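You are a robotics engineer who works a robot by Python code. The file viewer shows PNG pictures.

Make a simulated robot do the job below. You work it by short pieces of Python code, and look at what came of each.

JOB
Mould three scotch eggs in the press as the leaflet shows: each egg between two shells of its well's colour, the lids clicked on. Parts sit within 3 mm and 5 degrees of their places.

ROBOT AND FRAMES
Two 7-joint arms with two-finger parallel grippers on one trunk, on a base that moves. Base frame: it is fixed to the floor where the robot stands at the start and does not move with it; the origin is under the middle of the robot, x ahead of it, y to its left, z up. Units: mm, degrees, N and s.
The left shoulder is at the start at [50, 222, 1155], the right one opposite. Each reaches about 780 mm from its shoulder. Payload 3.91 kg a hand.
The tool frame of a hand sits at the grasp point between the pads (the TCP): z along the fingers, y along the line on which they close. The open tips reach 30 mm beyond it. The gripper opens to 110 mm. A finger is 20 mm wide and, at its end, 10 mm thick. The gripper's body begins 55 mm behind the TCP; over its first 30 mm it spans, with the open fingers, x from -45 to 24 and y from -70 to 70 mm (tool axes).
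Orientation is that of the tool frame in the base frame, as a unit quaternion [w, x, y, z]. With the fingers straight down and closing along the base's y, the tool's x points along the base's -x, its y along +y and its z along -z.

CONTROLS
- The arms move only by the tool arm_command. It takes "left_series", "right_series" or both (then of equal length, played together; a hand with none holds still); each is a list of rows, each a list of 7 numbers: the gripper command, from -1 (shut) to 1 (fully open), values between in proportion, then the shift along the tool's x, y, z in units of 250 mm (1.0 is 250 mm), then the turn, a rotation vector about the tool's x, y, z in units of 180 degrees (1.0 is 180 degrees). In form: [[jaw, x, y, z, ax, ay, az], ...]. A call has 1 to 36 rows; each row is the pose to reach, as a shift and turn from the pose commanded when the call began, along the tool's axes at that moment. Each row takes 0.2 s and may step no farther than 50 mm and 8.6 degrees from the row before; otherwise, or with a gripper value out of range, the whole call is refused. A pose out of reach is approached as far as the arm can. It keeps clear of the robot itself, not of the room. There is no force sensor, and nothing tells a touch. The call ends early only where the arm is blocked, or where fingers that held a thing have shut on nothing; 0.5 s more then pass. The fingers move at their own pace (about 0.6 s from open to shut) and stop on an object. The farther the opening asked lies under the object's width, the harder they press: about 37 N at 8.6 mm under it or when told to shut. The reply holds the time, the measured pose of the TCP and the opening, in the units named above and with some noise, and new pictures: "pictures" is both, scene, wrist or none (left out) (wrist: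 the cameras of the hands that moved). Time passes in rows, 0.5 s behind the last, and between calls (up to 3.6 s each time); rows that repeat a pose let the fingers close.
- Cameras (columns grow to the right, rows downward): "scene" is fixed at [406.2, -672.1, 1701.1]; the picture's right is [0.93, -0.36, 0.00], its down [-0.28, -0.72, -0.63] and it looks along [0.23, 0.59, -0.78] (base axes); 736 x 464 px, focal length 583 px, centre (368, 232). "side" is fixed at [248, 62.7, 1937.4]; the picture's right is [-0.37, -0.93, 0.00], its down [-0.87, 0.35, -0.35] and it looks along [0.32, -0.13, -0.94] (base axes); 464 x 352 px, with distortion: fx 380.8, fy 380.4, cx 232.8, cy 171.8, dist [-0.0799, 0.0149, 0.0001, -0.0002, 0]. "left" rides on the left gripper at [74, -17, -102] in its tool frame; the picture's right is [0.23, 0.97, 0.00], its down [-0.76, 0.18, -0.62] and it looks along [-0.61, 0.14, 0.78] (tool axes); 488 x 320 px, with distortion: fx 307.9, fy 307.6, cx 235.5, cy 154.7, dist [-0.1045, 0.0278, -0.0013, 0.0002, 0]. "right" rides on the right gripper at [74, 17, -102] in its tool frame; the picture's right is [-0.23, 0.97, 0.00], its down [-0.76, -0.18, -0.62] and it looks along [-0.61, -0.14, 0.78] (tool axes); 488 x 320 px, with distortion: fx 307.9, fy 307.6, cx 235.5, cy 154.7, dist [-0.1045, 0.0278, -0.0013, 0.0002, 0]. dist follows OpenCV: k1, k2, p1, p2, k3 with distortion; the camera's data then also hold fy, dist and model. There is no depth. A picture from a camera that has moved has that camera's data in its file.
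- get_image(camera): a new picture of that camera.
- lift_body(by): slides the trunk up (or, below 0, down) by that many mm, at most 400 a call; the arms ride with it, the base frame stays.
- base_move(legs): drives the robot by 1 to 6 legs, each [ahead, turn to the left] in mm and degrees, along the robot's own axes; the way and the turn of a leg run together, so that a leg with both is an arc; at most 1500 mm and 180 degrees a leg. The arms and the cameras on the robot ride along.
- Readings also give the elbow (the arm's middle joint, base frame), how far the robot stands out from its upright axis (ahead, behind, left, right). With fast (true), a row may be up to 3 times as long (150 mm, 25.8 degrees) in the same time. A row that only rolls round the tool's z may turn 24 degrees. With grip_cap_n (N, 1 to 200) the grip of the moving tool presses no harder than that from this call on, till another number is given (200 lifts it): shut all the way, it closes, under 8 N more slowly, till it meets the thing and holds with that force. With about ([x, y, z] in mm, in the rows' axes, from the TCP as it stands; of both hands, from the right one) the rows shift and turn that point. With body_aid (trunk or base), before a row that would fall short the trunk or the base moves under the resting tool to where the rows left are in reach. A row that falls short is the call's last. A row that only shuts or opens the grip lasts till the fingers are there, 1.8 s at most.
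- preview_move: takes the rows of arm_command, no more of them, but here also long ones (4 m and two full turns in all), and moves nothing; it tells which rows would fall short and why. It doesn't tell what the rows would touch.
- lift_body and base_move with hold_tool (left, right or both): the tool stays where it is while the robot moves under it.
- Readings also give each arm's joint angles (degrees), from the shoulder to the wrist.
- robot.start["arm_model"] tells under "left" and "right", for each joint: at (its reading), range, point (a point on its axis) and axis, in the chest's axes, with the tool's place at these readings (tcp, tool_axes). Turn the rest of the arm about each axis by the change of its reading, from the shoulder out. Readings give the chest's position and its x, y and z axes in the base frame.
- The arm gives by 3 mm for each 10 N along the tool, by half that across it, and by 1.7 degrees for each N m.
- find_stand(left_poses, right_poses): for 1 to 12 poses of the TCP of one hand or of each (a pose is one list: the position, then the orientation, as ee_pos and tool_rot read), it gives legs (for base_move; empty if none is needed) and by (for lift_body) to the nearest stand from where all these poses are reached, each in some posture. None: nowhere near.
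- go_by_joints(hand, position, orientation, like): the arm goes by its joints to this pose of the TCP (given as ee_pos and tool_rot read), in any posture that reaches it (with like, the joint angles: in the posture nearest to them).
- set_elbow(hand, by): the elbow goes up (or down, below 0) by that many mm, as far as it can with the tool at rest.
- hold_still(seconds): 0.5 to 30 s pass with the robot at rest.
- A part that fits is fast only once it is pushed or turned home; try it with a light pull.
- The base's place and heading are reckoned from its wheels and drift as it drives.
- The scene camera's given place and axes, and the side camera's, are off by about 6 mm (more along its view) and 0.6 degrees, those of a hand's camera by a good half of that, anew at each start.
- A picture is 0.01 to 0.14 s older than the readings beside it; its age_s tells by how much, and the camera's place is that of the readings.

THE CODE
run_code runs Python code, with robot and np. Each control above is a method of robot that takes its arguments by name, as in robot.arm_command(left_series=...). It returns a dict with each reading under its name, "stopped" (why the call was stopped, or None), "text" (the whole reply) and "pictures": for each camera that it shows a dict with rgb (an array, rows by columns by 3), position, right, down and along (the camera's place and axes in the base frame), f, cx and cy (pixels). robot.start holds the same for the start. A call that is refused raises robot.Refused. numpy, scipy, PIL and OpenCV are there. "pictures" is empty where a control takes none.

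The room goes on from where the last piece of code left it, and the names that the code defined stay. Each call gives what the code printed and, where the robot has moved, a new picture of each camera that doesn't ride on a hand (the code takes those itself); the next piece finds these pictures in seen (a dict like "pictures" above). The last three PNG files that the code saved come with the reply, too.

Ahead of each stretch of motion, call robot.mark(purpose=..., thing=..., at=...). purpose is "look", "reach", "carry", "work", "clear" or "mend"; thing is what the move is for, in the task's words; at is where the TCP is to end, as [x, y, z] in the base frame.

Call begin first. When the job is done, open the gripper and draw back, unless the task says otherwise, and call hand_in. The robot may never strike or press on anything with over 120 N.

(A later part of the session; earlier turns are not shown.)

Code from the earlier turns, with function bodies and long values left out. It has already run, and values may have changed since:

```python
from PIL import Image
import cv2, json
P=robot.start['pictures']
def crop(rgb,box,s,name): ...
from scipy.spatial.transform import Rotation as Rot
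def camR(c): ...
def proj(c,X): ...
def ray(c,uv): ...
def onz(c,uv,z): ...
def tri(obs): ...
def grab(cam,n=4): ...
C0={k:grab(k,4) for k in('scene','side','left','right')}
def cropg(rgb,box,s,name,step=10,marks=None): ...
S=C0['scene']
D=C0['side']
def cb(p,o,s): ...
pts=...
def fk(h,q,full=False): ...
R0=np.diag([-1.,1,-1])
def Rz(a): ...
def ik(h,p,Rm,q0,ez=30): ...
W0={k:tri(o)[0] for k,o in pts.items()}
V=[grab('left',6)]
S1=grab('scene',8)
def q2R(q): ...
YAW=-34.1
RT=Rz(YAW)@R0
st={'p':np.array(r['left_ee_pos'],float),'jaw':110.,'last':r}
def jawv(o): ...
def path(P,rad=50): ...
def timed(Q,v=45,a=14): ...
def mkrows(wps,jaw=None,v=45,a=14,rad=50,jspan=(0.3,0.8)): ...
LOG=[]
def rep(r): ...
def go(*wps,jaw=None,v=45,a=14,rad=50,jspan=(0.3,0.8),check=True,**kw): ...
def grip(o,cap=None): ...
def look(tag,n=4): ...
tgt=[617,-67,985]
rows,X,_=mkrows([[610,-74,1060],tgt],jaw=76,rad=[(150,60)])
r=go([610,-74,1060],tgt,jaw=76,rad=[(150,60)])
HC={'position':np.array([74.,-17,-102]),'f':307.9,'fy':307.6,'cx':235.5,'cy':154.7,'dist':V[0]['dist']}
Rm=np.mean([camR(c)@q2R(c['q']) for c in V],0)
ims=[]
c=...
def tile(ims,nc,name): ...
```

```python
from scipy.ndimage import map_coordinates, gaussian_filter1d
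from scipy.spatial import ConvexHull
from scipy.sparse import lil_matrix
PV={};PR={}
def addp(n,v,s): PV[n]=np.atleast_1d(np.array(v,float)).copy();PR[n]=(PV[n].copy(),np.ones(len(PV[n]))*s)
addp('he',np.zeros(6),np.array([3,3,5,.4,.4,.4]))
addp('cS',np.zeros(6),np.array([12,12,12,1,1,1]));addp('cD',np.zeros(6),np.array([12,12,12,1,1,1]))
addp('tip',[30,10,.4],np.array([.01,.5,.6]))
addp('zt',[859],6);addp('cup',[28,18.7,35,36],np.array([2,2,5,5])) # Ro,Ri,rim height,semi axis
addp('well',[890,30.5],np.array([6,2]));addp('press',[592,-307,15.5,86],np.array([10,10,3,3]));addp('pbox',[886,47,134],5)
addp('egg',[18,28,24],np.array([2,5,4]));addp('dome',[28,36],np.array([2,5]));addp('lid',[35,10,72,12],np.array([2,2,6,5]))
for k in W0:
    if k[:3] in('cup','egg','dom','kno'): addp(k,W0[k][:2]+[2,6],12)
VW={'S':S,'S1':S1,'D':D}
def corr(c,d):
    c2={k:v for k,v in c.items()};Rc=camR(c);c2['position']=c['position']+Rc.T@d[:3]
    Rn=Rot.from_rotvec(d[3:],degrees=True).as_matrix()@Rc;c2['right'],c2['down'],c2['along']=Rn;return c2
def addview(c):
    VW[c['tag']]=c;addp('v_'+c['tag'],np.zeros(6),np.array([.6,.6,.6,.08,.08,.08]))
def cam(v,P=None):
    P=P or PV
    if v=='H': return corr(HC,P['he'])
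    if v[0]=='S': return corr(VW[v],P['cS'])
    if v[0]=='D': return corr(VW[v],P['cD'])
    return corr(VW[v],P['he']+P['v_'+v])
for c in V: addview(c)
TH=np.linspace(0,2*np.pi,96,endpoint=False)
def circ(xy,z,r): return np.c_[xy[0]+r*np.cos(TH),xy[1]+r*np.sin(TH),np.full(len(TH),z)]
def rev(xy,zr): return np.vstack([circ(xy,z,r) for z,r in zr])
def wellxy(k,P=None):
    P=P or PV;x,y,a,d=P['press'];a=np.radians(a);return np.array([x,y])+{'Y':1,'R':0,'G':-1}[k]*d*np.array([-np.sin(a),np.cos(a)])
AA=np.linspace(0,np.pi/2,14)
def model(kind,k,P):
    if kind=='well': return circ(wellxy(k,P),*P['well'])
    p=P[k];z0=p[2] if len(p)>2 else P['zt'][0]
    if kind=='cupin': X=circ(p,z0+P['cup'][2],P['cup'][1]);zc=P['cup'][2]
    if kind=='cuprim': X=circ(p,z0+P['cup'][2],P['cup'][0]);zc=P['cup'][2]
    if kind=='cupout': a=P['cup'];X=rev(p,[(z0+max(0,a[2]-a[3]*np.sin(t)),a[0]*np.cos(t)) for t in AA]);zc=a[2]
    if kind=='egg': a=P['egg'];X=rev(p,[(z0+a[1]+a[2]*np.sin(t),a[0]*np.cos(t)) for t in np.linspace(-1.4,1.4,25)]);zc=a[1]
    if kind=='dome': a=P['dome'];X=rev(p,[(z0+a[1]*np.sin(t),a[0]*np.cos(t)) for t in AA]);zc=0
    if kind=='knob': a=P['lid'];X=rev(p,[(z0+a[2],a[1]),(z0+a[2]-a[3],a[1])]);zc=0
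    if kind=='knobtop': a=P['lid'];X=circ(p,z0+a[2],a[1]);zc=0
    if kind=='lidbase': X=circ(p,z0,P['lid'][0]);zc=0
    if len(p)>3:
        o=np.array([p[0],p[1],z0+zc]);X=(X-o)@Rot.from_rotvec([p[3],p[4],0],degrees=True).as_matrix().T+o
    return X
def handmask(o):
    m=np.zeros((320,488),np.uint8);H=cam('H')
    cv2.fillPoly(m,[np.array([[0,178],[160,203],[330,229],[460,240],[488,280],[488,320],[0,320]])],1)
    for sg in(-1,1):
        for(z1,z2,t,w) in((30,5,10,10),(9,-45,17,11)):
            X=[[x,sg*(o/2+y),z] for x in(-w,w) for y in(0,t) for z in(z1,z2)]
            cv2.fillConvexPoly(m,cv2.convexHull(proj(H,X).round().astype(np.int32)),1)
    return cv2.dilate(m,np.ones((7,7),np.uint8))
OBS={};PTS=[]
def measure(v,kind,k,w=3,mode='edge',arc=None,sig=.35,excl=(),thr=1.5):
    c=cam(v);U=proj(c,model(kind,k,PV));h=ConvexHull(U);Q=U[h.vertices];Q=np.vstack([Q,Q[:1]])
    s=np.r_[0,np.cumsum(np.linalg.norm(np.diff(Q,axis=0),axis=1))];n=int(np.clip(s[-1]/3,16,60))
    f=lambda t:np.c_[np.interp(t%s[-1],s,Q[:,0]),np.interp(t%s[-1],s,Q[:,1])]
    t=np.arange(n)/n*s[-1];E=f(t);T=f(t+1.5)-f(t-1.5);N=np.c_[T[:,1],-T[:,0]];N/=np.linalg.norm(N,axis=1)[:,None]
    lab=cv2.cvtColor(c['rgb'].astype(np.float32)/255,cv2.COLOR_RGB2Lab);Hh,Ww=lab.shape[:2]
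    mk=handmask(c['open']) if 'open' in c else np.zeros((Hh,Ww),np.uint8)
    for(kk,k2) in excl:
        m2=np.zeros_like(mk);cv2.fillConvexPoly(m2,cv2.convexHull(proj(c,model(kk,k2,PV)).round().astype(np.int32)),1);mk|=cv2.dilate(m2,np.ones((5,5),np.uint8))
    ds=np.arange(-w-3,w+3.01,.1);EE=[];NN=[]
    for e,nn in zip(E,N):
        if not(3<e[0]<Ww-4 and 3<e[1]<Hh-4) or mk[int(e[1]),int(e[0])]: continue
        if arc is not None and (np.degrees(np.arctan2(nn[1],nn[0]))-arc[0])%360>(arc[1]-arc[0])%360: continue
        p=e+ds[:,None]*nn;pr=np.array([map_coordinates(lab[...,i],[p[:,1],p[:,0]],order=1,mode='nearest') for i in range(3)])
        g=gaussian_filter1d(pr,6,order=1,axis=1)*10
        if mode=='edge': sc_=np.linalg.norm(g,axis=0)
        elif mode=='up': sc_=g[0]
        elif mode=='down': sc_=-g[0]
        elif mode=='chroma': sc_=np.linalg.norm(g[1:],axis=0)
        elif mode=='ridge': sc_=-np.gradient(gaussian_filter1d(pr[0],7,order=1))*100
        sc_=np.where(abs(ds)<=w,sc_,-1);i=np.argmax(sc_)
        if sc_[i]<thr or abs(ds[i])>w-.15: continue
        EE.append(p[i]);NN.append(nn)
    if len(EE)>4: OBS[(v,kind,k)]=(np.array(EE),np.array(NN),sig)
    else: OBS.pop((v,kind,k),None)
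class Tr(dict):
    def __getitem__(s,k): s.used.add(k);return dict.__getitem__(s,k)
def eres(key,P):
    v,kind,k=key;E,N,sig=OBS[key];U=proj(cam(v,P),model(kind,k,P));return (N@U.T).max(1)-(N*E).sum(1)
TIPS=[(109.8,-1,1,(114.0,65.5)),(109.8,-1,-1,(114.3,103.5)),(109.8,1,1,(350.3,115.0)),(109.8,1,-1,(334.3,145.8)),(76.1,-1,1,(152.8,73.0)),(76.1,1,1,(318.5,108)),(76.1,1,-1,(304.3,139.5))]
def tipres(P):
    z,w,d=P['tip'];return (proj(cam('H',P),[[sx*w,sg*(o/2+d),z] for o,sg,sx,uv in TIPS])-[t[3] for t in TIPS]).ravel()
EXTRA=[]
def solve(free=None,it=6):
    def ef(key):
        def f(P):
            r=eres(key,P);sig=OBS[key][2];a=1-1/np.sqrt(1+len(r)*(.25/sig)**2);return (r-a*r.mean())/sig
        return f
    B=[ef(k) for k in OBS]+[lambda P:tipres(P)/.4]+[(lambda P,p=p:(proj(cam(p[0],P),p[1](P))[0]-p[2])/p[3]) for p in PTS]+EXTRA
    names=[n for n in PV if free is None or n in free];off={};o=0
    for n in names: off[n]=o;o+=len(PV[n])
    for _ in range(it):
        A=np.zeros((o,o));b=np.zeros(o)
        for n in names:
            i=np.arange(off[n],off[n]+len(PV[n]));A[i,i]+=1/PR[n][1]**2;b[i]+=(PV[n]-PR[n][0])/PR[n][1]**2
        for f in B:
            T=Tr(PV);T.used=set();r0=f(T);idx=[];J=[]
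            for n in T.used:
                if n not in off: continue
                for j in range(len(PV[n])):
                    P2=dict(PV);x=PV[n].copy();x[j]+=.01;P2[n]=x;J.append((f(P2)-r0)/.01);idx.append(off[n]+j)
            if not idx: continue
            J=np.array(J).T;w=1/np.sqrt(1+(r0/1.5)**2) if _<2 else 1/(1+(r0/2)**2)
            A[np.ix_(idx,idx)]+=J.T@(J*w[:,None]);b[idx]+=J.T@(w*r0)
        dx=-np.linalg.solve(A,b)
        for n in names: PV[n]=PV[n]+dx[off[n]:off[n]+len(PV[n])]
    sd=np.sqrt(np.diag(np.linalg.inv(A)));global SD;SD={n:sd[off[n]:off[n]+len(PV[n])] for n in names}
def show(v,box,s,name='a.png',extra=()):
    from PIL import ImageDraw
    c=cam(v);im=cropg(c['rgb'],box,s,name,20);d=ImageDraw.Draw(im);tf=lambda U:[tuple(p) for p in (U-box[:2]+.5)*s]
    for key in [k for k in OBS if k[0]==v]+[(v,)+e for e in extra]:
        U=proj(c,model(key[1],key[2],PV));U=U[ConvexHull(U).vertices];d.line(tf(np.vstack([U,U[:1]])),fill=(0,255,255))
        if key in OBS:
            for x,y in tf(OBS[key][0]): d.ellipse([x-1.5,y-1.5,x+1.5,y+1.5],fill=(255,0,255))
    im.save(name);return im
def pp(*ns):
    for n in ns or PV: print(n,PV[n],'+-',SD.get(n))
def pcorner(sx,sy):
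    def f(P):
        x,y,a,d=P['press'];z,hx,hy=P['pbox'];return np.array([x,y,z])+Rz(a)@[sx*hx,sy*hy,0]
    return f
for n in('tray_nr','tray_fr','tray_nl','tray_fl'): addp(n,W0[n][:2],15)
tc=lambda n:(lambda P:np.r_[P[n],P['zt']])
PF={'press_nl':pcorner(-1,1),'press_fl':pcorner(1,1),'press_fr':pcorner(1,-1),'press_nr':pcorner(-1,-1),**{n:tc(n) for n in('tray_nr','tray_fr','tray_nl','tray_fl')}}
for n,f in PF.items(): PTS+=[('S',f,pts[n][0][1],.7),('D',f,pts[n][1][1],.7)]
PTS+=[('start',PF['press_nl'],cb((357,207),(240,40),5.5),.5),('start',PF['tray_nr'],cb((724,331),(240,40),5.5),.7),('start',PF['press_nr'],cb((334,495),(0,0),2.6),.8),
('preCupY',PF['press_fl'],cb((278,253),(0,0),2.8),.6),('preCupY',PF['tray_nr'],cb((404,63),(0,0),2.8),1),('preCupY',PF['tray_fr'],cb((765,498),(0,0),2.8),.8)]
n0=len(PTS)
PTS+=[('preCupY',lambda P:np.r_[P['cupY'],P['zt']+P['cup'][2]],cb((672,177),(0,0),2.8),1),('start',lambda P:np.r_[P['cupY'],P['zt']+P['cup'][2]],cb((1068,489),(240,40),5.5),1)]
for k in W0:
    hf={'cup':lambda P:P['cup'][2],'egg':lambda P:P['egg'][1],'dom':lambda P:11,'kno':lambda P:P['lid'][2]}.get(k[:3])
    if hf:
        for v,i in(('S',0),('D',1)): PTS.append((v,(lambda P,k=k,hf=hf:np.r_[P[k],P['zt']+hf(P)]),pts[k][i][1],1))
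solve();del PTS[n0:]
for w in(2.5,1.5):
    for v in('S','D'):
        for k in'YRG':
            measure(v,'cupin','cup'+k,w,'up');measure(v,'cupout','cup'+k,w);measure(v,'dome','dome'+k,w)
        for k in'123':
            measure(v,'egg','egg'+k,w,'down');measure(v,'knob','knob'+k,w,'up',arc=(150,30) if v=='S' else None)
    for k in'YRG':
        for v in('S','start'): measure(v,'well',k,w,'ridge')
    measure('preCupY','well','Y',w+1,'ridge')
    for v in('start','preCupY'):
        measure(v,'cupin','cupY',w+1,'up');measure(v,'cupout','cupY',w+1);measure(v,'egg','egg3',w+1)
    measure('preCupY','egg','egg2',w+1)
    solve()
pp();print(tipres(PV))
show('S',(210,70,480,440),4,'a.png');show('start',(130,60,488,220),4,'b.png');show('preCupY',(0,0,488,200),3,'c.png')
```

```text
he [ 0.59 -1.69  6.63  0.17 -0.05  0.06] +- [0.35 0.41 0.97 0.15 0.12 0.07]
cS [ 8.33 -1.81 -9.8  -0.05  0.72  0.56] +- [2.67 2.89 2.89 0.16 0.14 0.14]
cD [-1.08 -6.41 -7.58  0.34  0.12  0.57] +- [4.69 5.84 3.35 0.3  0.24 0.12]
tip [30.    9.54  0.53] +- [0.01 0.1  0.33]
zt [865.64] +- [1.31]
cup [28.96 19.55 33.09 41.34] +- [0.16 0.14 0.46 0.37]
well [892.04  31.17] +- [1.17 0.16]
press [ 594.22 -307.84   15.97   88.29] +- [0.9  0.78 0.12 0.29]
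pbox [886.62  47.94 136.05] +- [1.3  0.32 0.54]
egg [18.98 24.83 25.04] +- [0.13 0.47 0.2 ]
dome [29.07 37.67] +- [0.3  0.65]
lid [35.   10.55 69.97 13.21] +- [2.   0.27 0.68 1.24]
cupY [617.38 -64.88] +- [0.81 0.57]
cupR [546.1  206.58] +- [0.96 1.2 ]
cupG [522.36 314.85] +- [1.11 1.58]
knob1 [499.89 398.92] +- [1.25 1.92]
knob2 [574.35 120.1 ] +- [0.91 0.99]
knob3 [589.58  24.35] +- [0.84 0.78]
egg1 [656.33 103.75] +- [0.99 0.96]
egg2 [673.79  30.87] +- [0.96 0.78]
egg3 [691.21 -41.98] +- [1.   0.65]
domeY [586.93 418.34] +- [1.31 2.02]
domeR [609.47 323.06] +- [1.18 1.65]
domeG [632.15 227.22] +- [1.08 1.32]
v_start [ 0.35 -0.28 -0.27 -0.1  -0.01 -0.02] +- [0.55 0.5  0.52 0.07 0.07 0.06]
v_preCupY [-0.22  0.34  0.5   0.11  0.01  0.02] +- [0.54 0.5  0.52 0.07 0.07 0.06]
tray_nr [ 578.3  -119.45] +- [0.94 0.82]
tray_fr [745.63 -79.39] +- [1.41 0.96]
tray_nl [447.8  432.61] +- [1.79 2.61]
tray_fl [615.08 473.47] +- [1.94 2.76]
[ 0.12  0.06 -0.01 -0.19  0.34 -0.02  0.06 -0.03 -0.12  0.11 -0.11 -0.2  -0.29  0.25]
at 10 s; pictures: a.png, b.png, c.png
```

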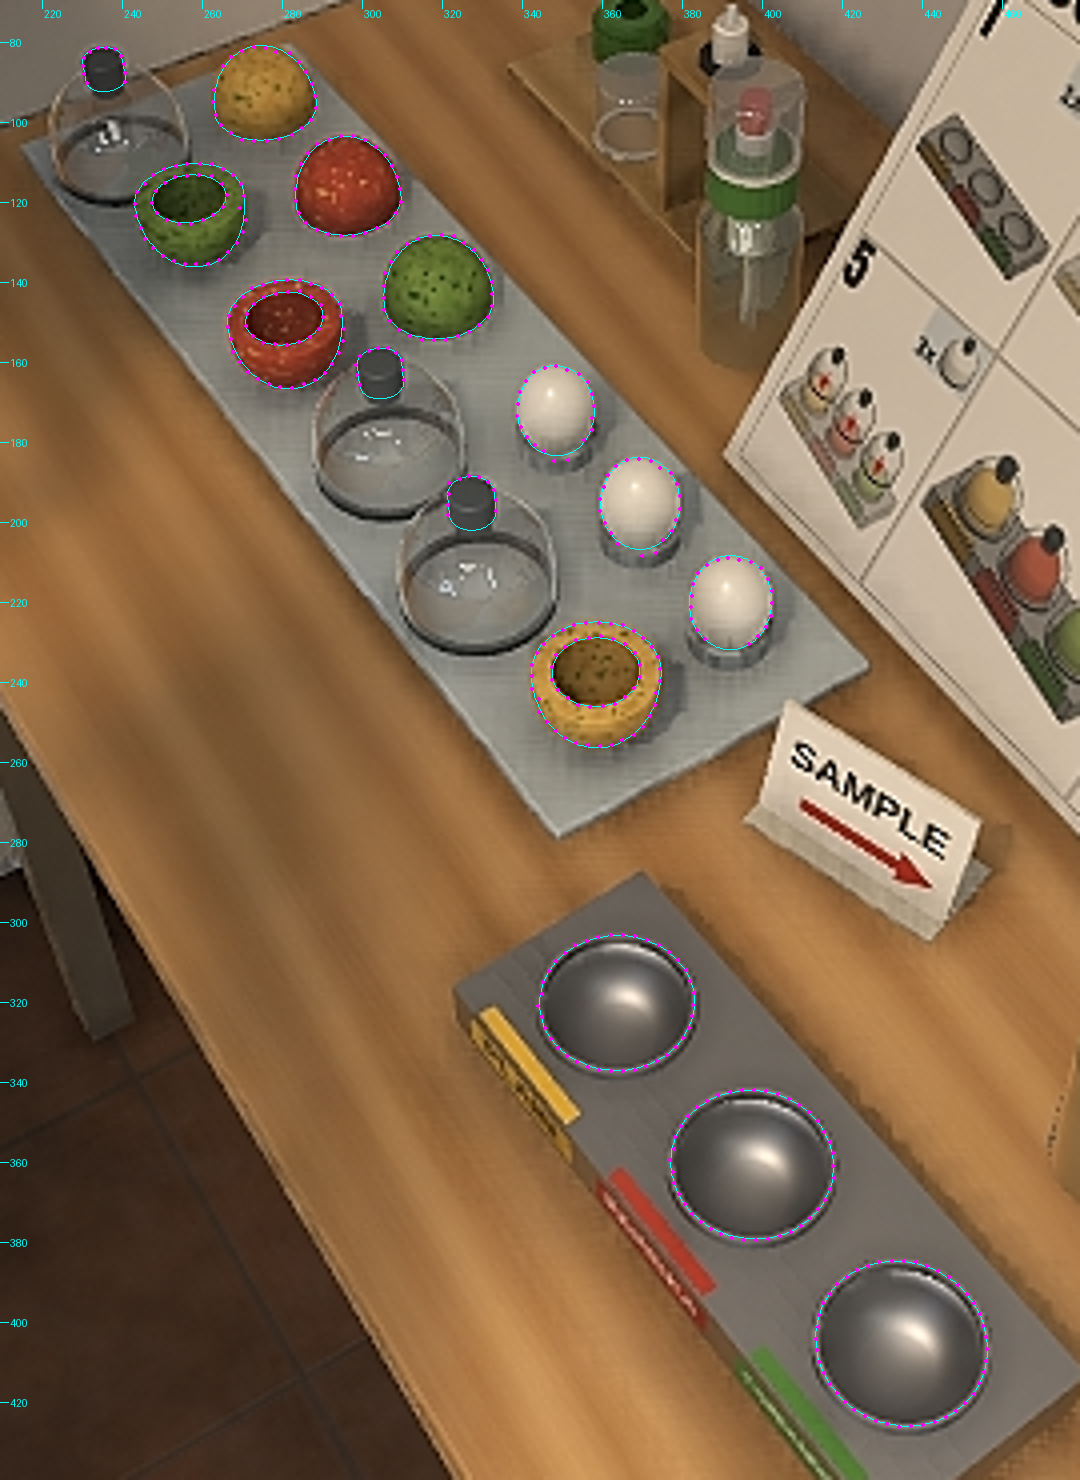

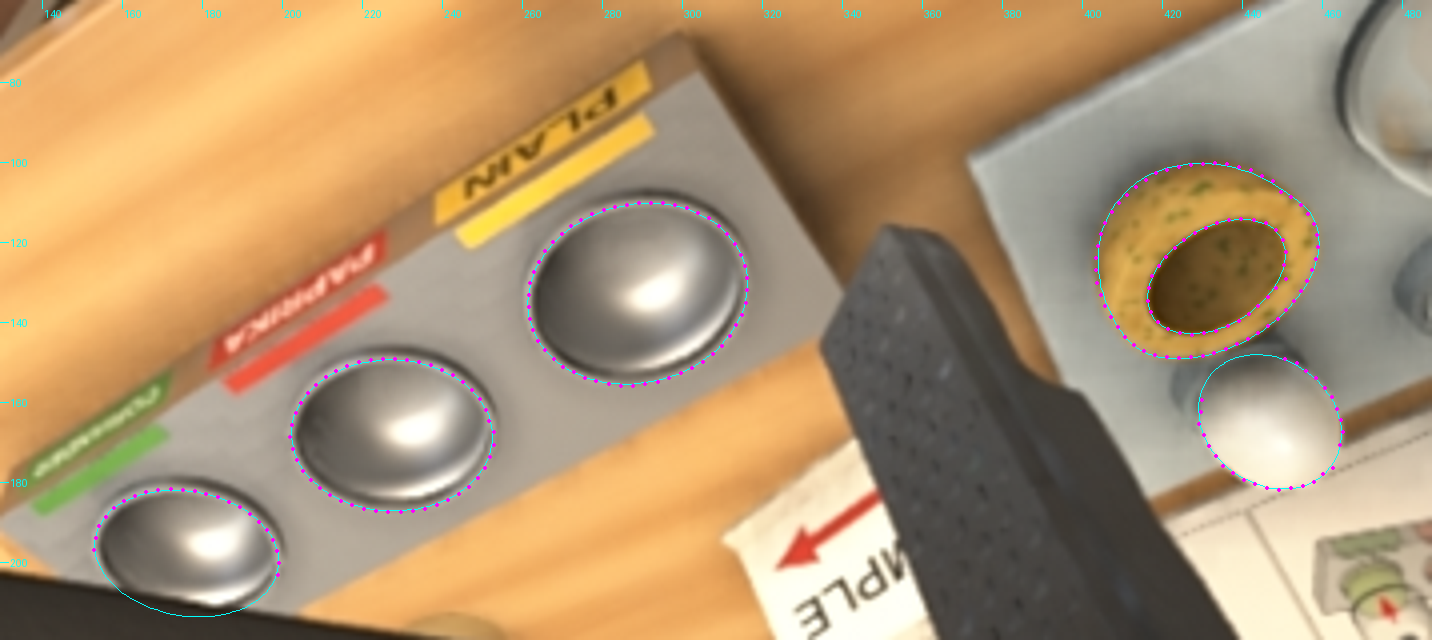

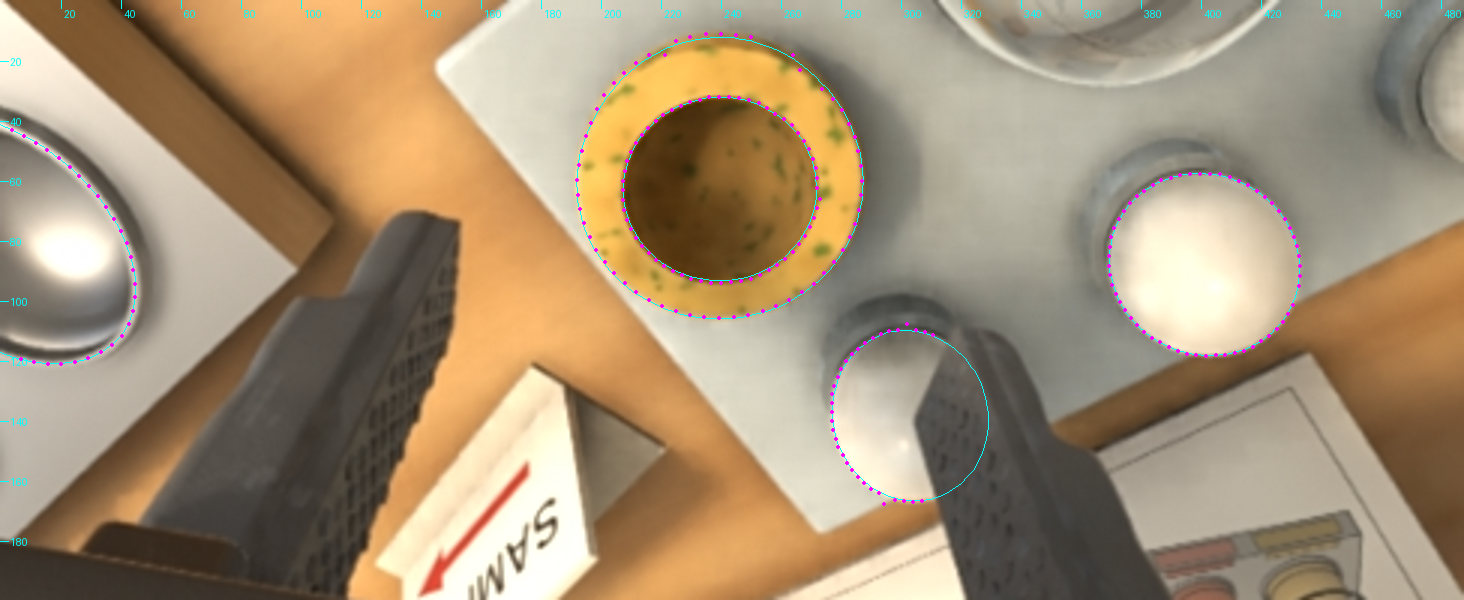

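```python
print(C0['left']['position'],P['left']['position'],C0['right']['position'],P['right']['position'],C0['left']['along'].tolist(),P['left']['along'].tolist())
def tcp_of(c): return c['position']-camR(c).T@camR(HC)@HC['position']
def roterr(c): return Rot.from_matrix(camR(c).T@camR(HC)@RT.T).as_rotvec(degrees=True)
for c in V: print(tcp_of(c)-c['cmd'],c['meas']-c['cmd'],roterr(c))
tgt=np.r_[PV['cupY'],922.3]+[1.2,.6,1.5]
r=go(tgt,v=30,a=12,pictures='wrist')
c=look('atCupY');addview(c)
print(tcp_of(r['pictures']['left'])-st['p'],tcp_of(c)-st['p'],roterr(c))
for w in(3,2):
    measure('atCupY','cupin','cupY',w,'up');measure('atCupY','cupout','cupY',w,sig=.6);measure('atCupY','egg','egg3',w);measure('atCupY','egg','egg2',w);solve(it=3)
pp('he','zt','cup','cupY','v_atCupY','well');print(tcp_of(c))
show('atCupY',(0,0,488,260),3,'a.png')
```

```text
[ 249.6   91.3 1185.1] [ 249.6   91.3 1185.1] [ 211.2 -172.  1252.5] [ 211.2 -172.  1252.5] [0.6052, 0.14, -0.7837] [0.6052, 0.14, -0.7837]
[-0.74 -1.45 -1.11] [0. 0. 0.] [ 0.01 -0.08  0.04]
[-1.63 -0.18 -2.74] [-0.5 -1.5 -0.5] [-0.04 -0.03  0.  ]
t 11.5 cmd [618.58 -64.28 923.8 ] meas-cmd [ 0.12 -1.22 -2.  ] rot [-0.03 -0.11 -0.09] open 76.2 stop None 
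   q [79.3, 76.1, -86.0, 112.0, 85.2, -85.0, 36.0] elb [500.6, 198.6, 1137.2] chest [102.8, -141.9, 1153.9]
[ 0.21  0.01 -1.44] [ 0.21  0.01 -1.44] [-0.04 -0.12  0.17]
he [ 0.5  -1.78  6.68  0.2  -0.08  0.07] +- [0.34 0.39 0.97 0.14 0.12 0.07]
zt [866.39] +- [1.2]
cup [29.   19.49 33.22 41.26] +- [0.14 0.14 0.5  0.36]
cupY [617.32 -64.61] +- [0.68 0.45]
v_atCupY [-0.46 -0.35  0.65 -0.04  0.02  0.07] +- [0.44 0.43 0.44 0.07 0.07 0.07]
well [892.73  31.13] +- [1.06 0.15]
[618.8  -64.27 922.36]
at 11 s; pictures: scene, side, a.png
```

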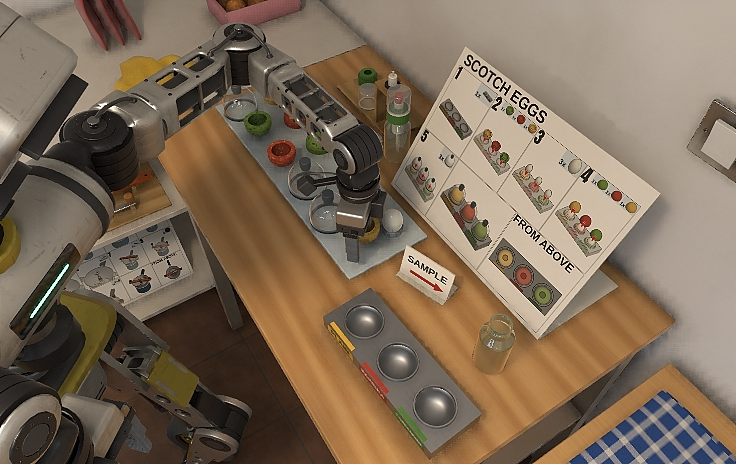

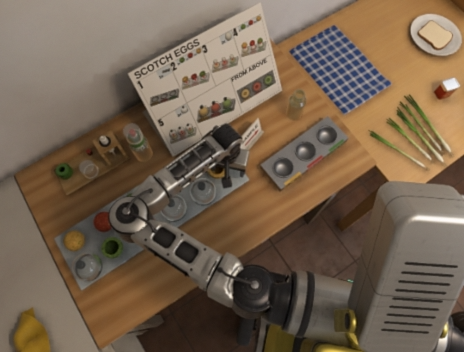

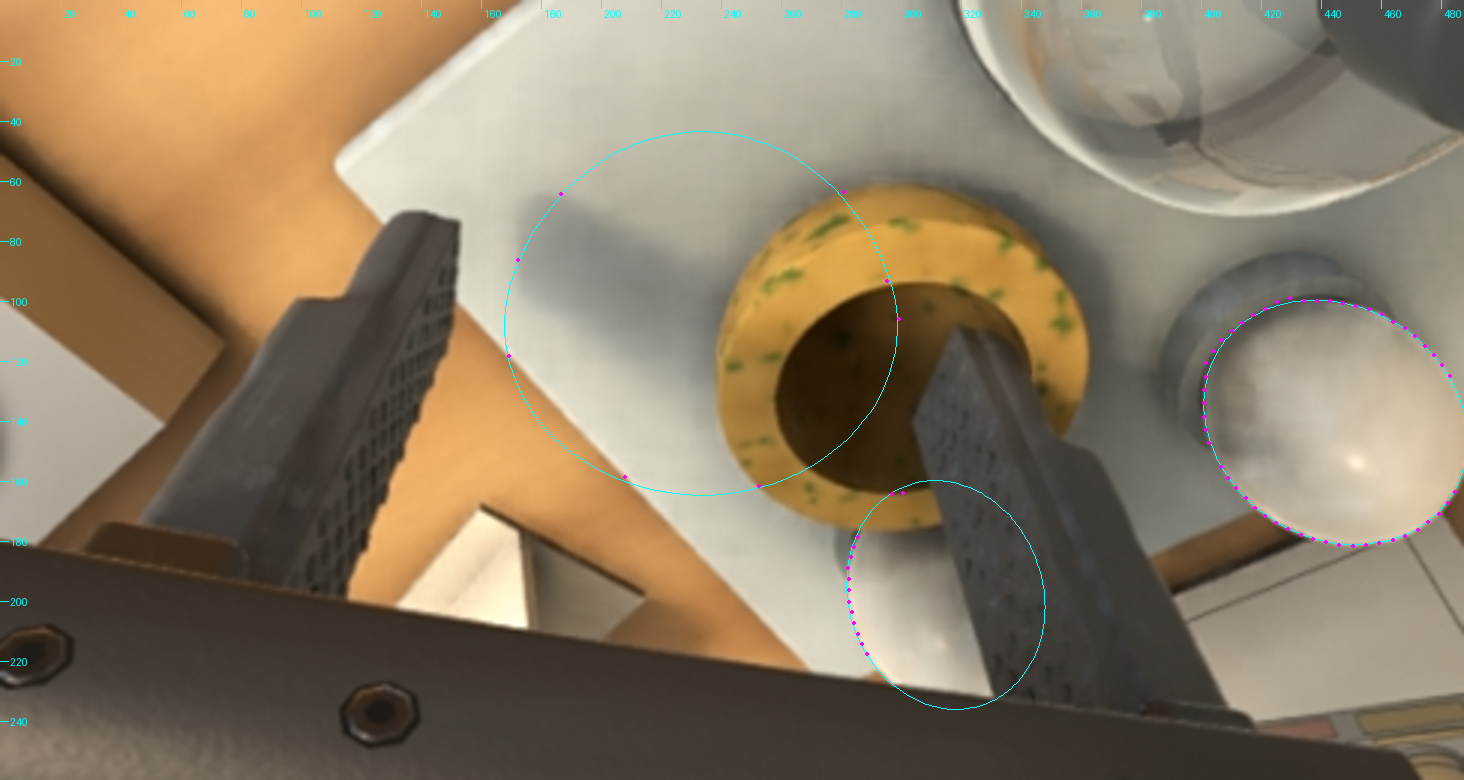

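```python
for k in list(OBS):
    if k[0]=='atCupY' and k[2]=='cupY': del OBS[k]
measure('atCupY','egg','egg3',2,arc=(100,190))
p=onz(cam('atCupY'),[cb((905,388),(0,0),3)],899.5)[0];print(p)
addp('cupY2',[p[0],p[1],866.3,0,0],np.array([10,10,5,5,5]))
for w in(5,3,2):
    measure('atCupY','cupin','cupY2',w,'up');measure('atCupY','cupout','cupY2',w,sig=.6);solve(['cupY2'],it=3)
pp('cupY2')
print('in tool',RT.T@(np.r_[PV['cupY2'][:2],PV['cupY2'][2]+PV['cup'][2]]-tcp_of(c)))
show('atCupY',(200,30,420,220),5,'a.png')
VW['S2']=grab('scene',4);VW['D2']=grab('side',4)
show('S2',(210,70,480,440),4,'b.png',extra=[('cupout','cupY2'),('cupout','cupR'),('cupout','cupG'),('egg','egg3'),('well','Y'),('well','R'),('well','G'),('knob','knob1')])
cropg(r['pictures']['left']['rgb'],(0,0,488,320),2,'c.png',20)
```

```text
[635.36 -37.92 899.5 ]
cupY2 [636.21 -38.59 866.83  -1.04   1.89] +- [0.34 0.04 0.5  0.31 0.25]
in tool [-0.02 31.03 22.31]
at 11 s; pictures: a.png, b.png, c.png
```

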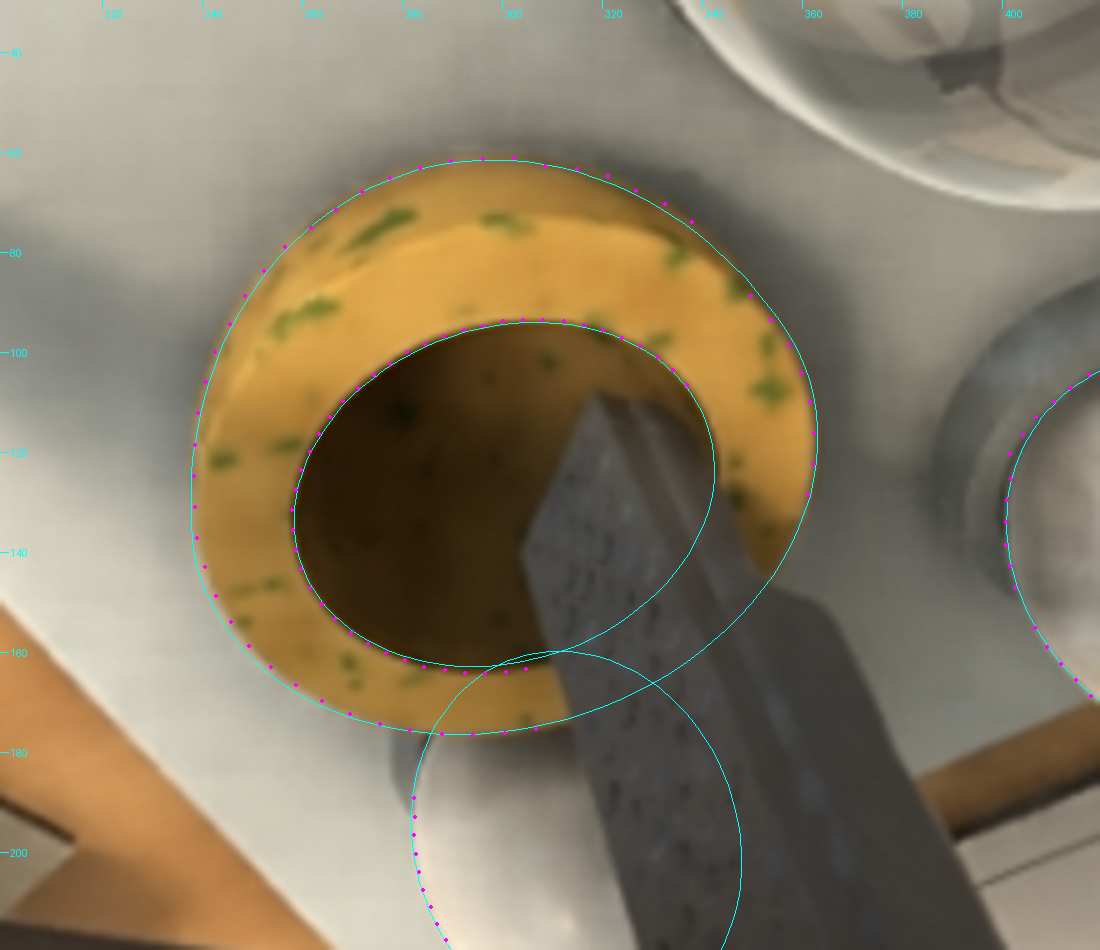

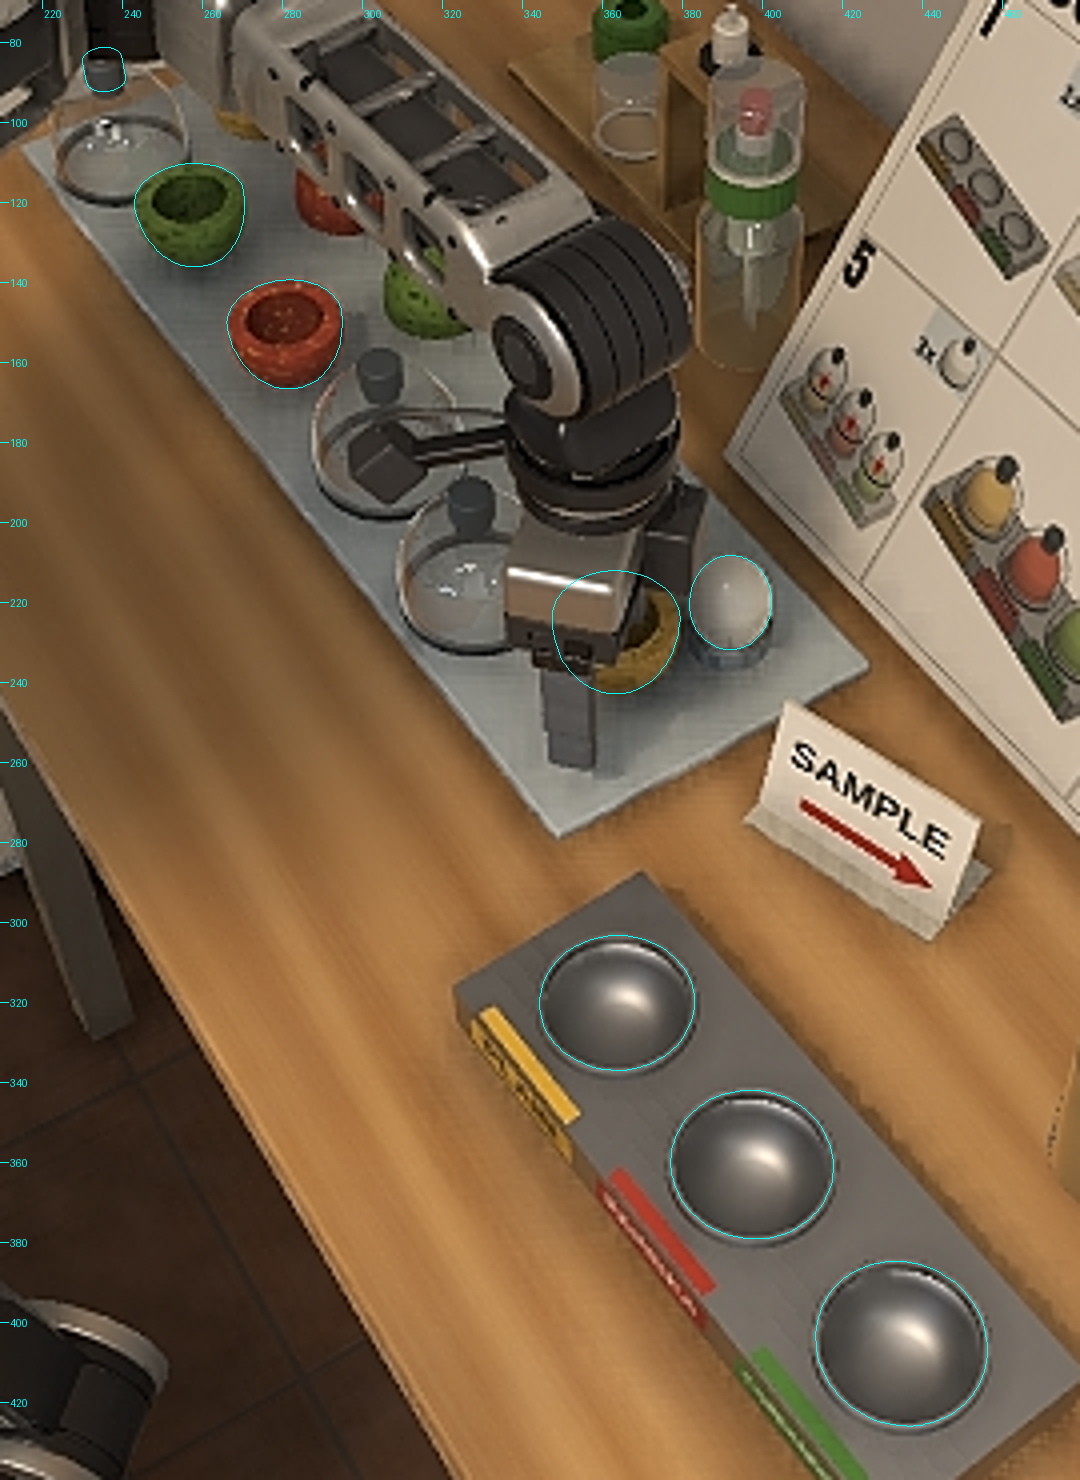

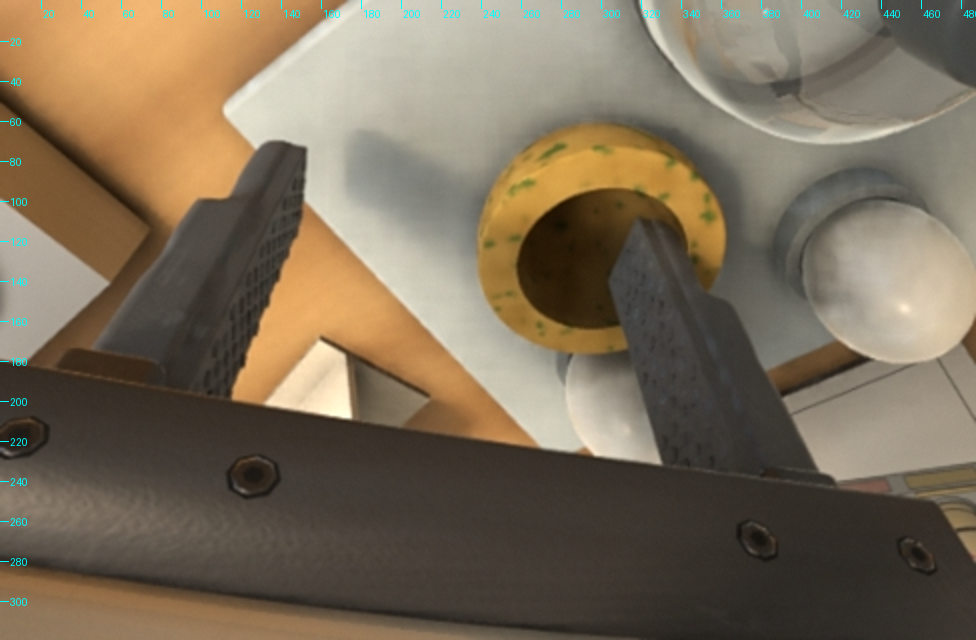

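```python
robot.mark(purpose='mend',thing='yellow lower shell (it shifted 31 mm)',at=[636,-39,923])
BIAS=np.array([-.6,-.6,-1.5])
p0=st['p'].copy();t=np.r_[PV['cupY2'][:2],944]-BIAS
r=go(p0+[-.5,-.8,21],t,v=25,a=12,rad=[(9,14)])
c=look('preCupY2');addview(c);print(tcp_of(c)-st['p'],roterr(c))
addp('cupY3',PV['cupY2'][:2],10)
for w in(4,2):
    measure('preCupY2','cupin','cupY3',w,'up');measure('preCupY2','cupout','cupY3',w,sig=.6);measure('preCupY2','egg','egg3',w,excl=[('cupout','cupY3')]);measure('preCupY2','egg','egg2',w);solve(it=3)
pp('he','zt','cup','cupY3','v_preCupY2','well','egg');print(tcp_of(c))
show('preCupY2',(0,0,488,260),3,'a.png')
```

```text
t 12.9 cmd [636.81 -37.99 945.5 ] meas-cmd [-0.21 -2.21 -1.6 ] rot [-0.14 -0.08  0.02] open 76.2 stop None 
   q [80.9, 79.2, -83.4, 109.0, 87.6, -88.2, 29.7] elb [493.5, 208.8, 1144.0] chest [102.9, -141.9, 1153.9]
[-0.7  -2.47 -1.29] [-0.18 -0.1   0.05]
he [ 0.38 -2.35  6.68  0.42 -0.12  0.07] +- [0.31 0.35 0.96 0.12 0.11 0.07]
zt [866.68] +- [1.13]
cup [28.85 19.48 33.55 42.78] +- [0.13 0.1  0.5  0.33]
cupY3 [635.79 -39.03] +- [0.65 0.41]
v_preCupY2 [ 0.8  -0.06  0.14  0.08 -0.06  0.01] +- [0.41 0.38 0.38 0.07 0.07 0.06]
well [893.01  31.15] +- [1.01 0.15]
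egg [18.94 25.27 25.19] +- [0.09 0.5  0.13]
[636.11 -40.46 944.21]
at 13 s; pictures: scene, side, a.png
```

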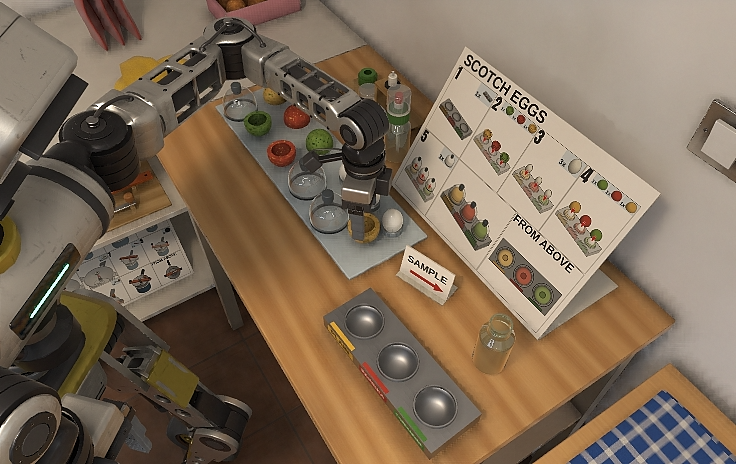

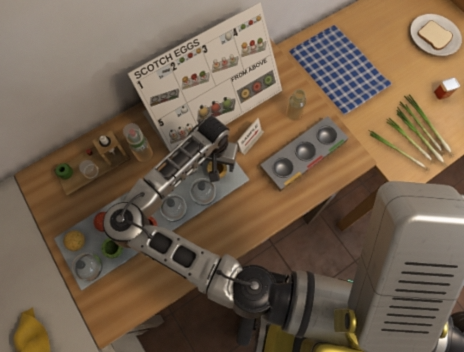

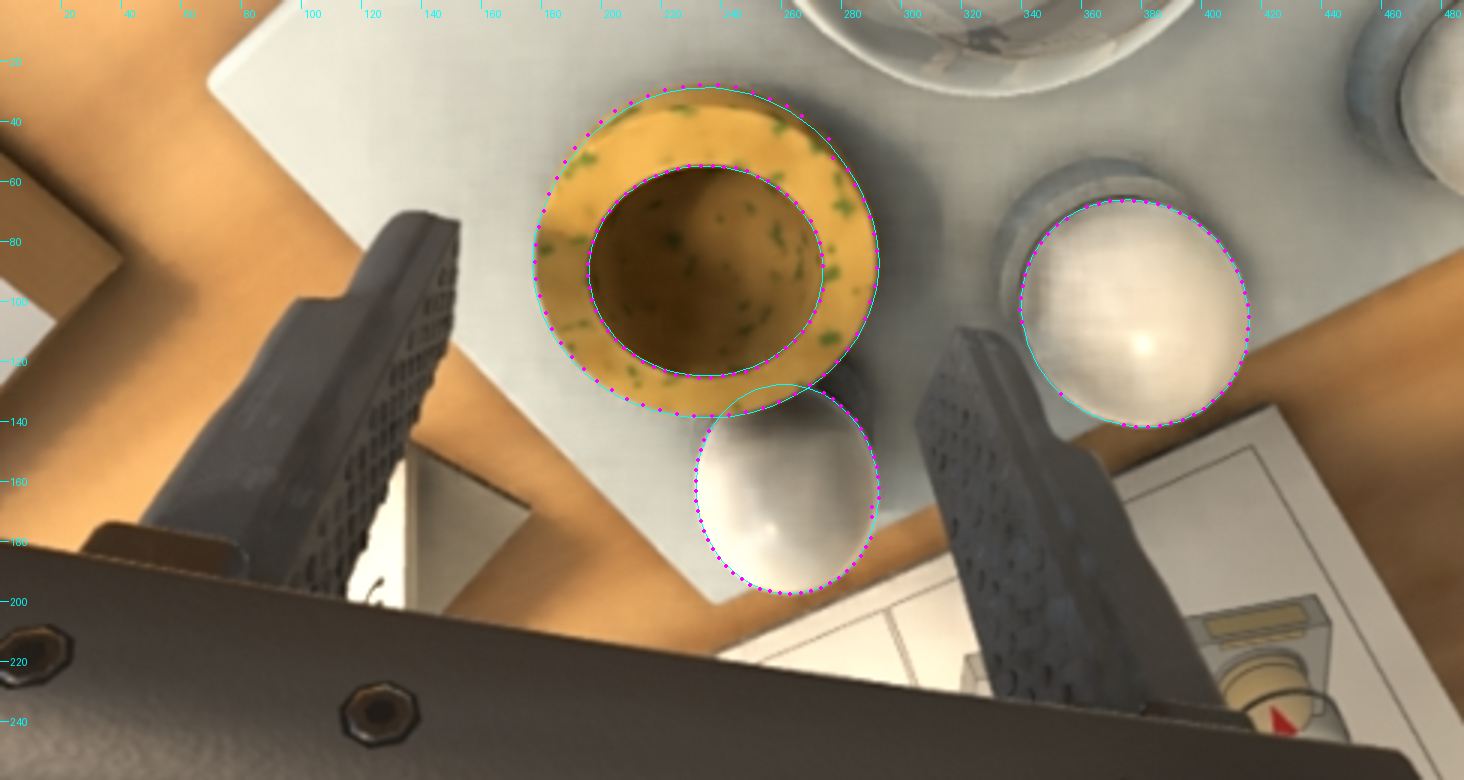

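```python
robot.mark(purpose='reach',thing='yellow lower shell',at=[636,-39,923])
r=go(st['p']+[-.6,.6,-20.9],v=25,a=12)
c=look('atCupY2');addview(c);print(tcp_of(c)-st['p'],roterr(c))
measure('atCupY2','cupin','cupY3',4,'up');measure('atCupY2','egg','egg2',3)
k=('atCupY2','cupin','cupY3');print(len(OBS[k][0]),eres(k,PV).std())
if len(OBS[k][0])>40:
    r=grip(0,12)
    c=look('gCupY');cropg(c['rgb'],(100,20,380,220),4.5,'a.png',10)
```

```text
t 13.8 cmd [636.21 -37.39 924.6 ] meas-cmd [-0.51 -3.21 -1.6 ] rot [-0.03 -0.11 -0.09] open 76.2 stop None 
   q [78.3, 78.9, -84.6, 108.9, 85.9, -84.8, 29.9] elb [492.6, 209.2, 1137.7] chest [102.9, -141.9, 1153.9]
[-2.38 -2.99 -1.51] [-0.03  0.02 -0.1 ]
60 2.1294333254989835
t 15.7 cmd [636.21 -37.39 924.6 ] meas-cmd [-0.51 -2.71 -1.7 ] rot [-0.03 -0.11  0.02] open 57.4 stop None 
   q [78.3, 79.0, -84.7, 108.9, 85.8, -84.8, 29.9] elb [492.6, 209.2, 1137.7] chest [102.8, -141.9, 1153.9]
at 16 s; pictures: scene, side, a.png
```

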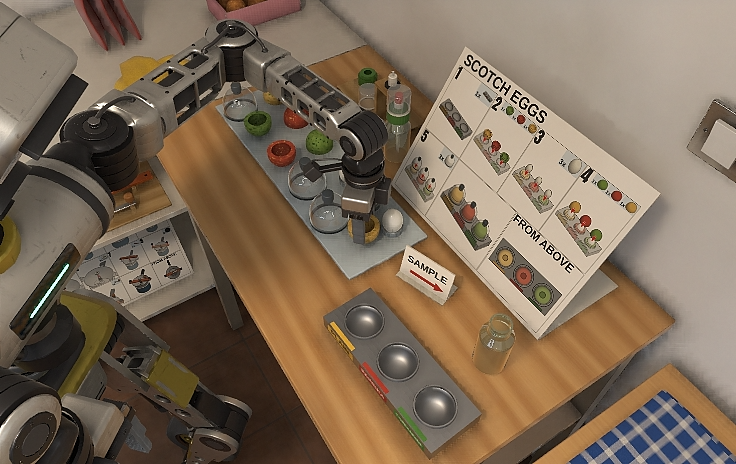

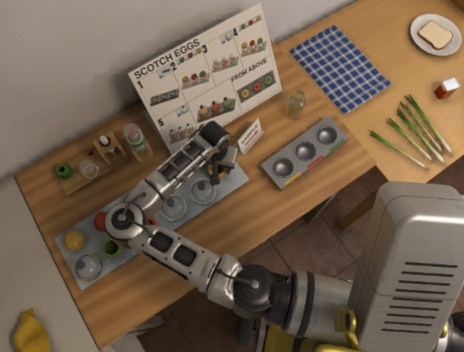

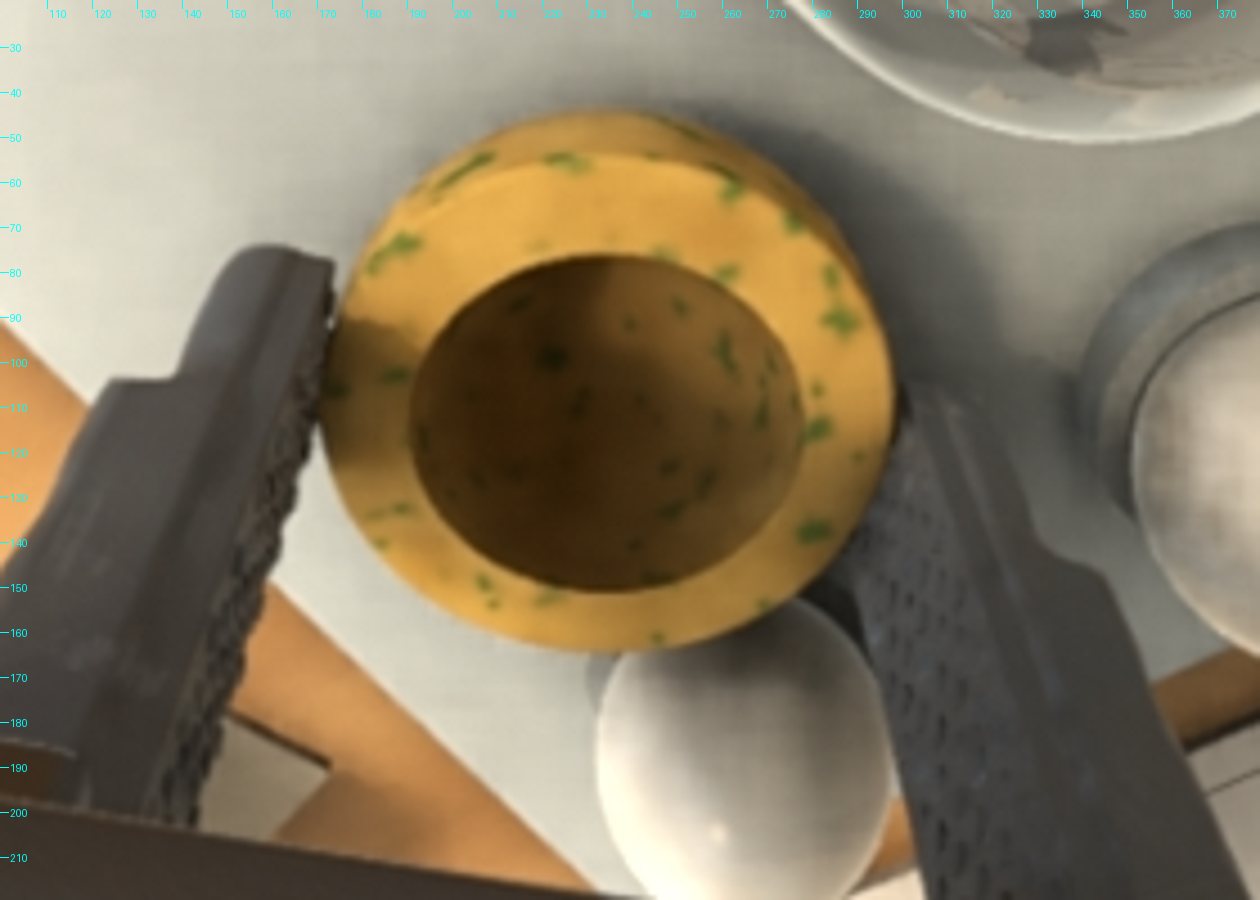

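```python
solve(it=2)
robot.mark(purpose='carry',thing='yellow lower shell',at=[570,-223,925])
p0=st['p'].copy();w=wellxy('Y');print(w)
r=go(p0+[0,0,62],np.r_[w,975]-BIAS,v=42,a=12,rad=[(45,70)])
c=look('hovCupY');addview(c);print(tcp_of(c)-st['p'],roterr(c))
def tcpv(v):
    cc=cam(v);H=cam('H');return cc['position']-camR(cc).T@camR(H)@H['position']
t=tcpv('hovCupY');addp('hCupY',[t[0],t[1],t[2]-23-PV['cup'][2],0,0],np.array([5,5,5,5,5]))
for w_ in(5,2):
    measure('hovCupY','cupin','hCupY',w_,'up');measure('hovCupY','cuprim','hCupY',w_,arc=(10,170));measure('hovCupY','well','Y',w_,'ridge',excl=[('cupout','hCupY')]);measure('hovCupY','well','R',w_,'ridge');solve(it=3)
pp('he','zt','cup','hCupY','v_hovCupY','well','press');print(tcpv('hovCupY'),wellxy('Y'))
show('hovCupY',(0,0,488,260),3,'a.png')
```

```text
[ 569.86 -222.5 ]
t 18.0 cmd [ 570.46 -221.9   976.5 ] meas-cmd [-0.06 -1.6  -0.9 ] rot [ 0.08 -0.14  0.02] open 57.4 stop None 
   q [85.6, 47.7, -82.0, 106.2, 88.4, -95.4, 58.2] elb [562.3, 64.6, 1140.3] chest [102.0, -141.8, 1153.7]
[ 0.1  -1.51 -0.88] [ 0.03 -0.19  0.04]
he [ 0.29 -2.26  6.68  0.38 -0.16  0.11] +- [0.29 0.32 0.94 0.11 0.1  0.07]
zt [866.76] +- [1.05]
cup [28.79 19.6  33.55 42.82] +- [0.12 0.08 0.49 0.33]
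hCupY [ 569.95 -222.8   918.94   -0.11    0.14] +- [0.66 0.46 1.18 0.26 0.28]
v_hovCupY [ 0.03 -0.79 -0.46 -0.04 -0.02  0.04] +- [0.38 0.37 0.42 0.07 0.07 0.07]
well [893.04  31.02] +- [0.95 0.12]
press [ 594.67 -307.47   16.08   88.19] +- [0.66 0.57 0.1  0.22]
[ 569.68 -222.99  975.43] [ 570.25 -222.73]
at 18 s; pictures: scene, side, a.png
```

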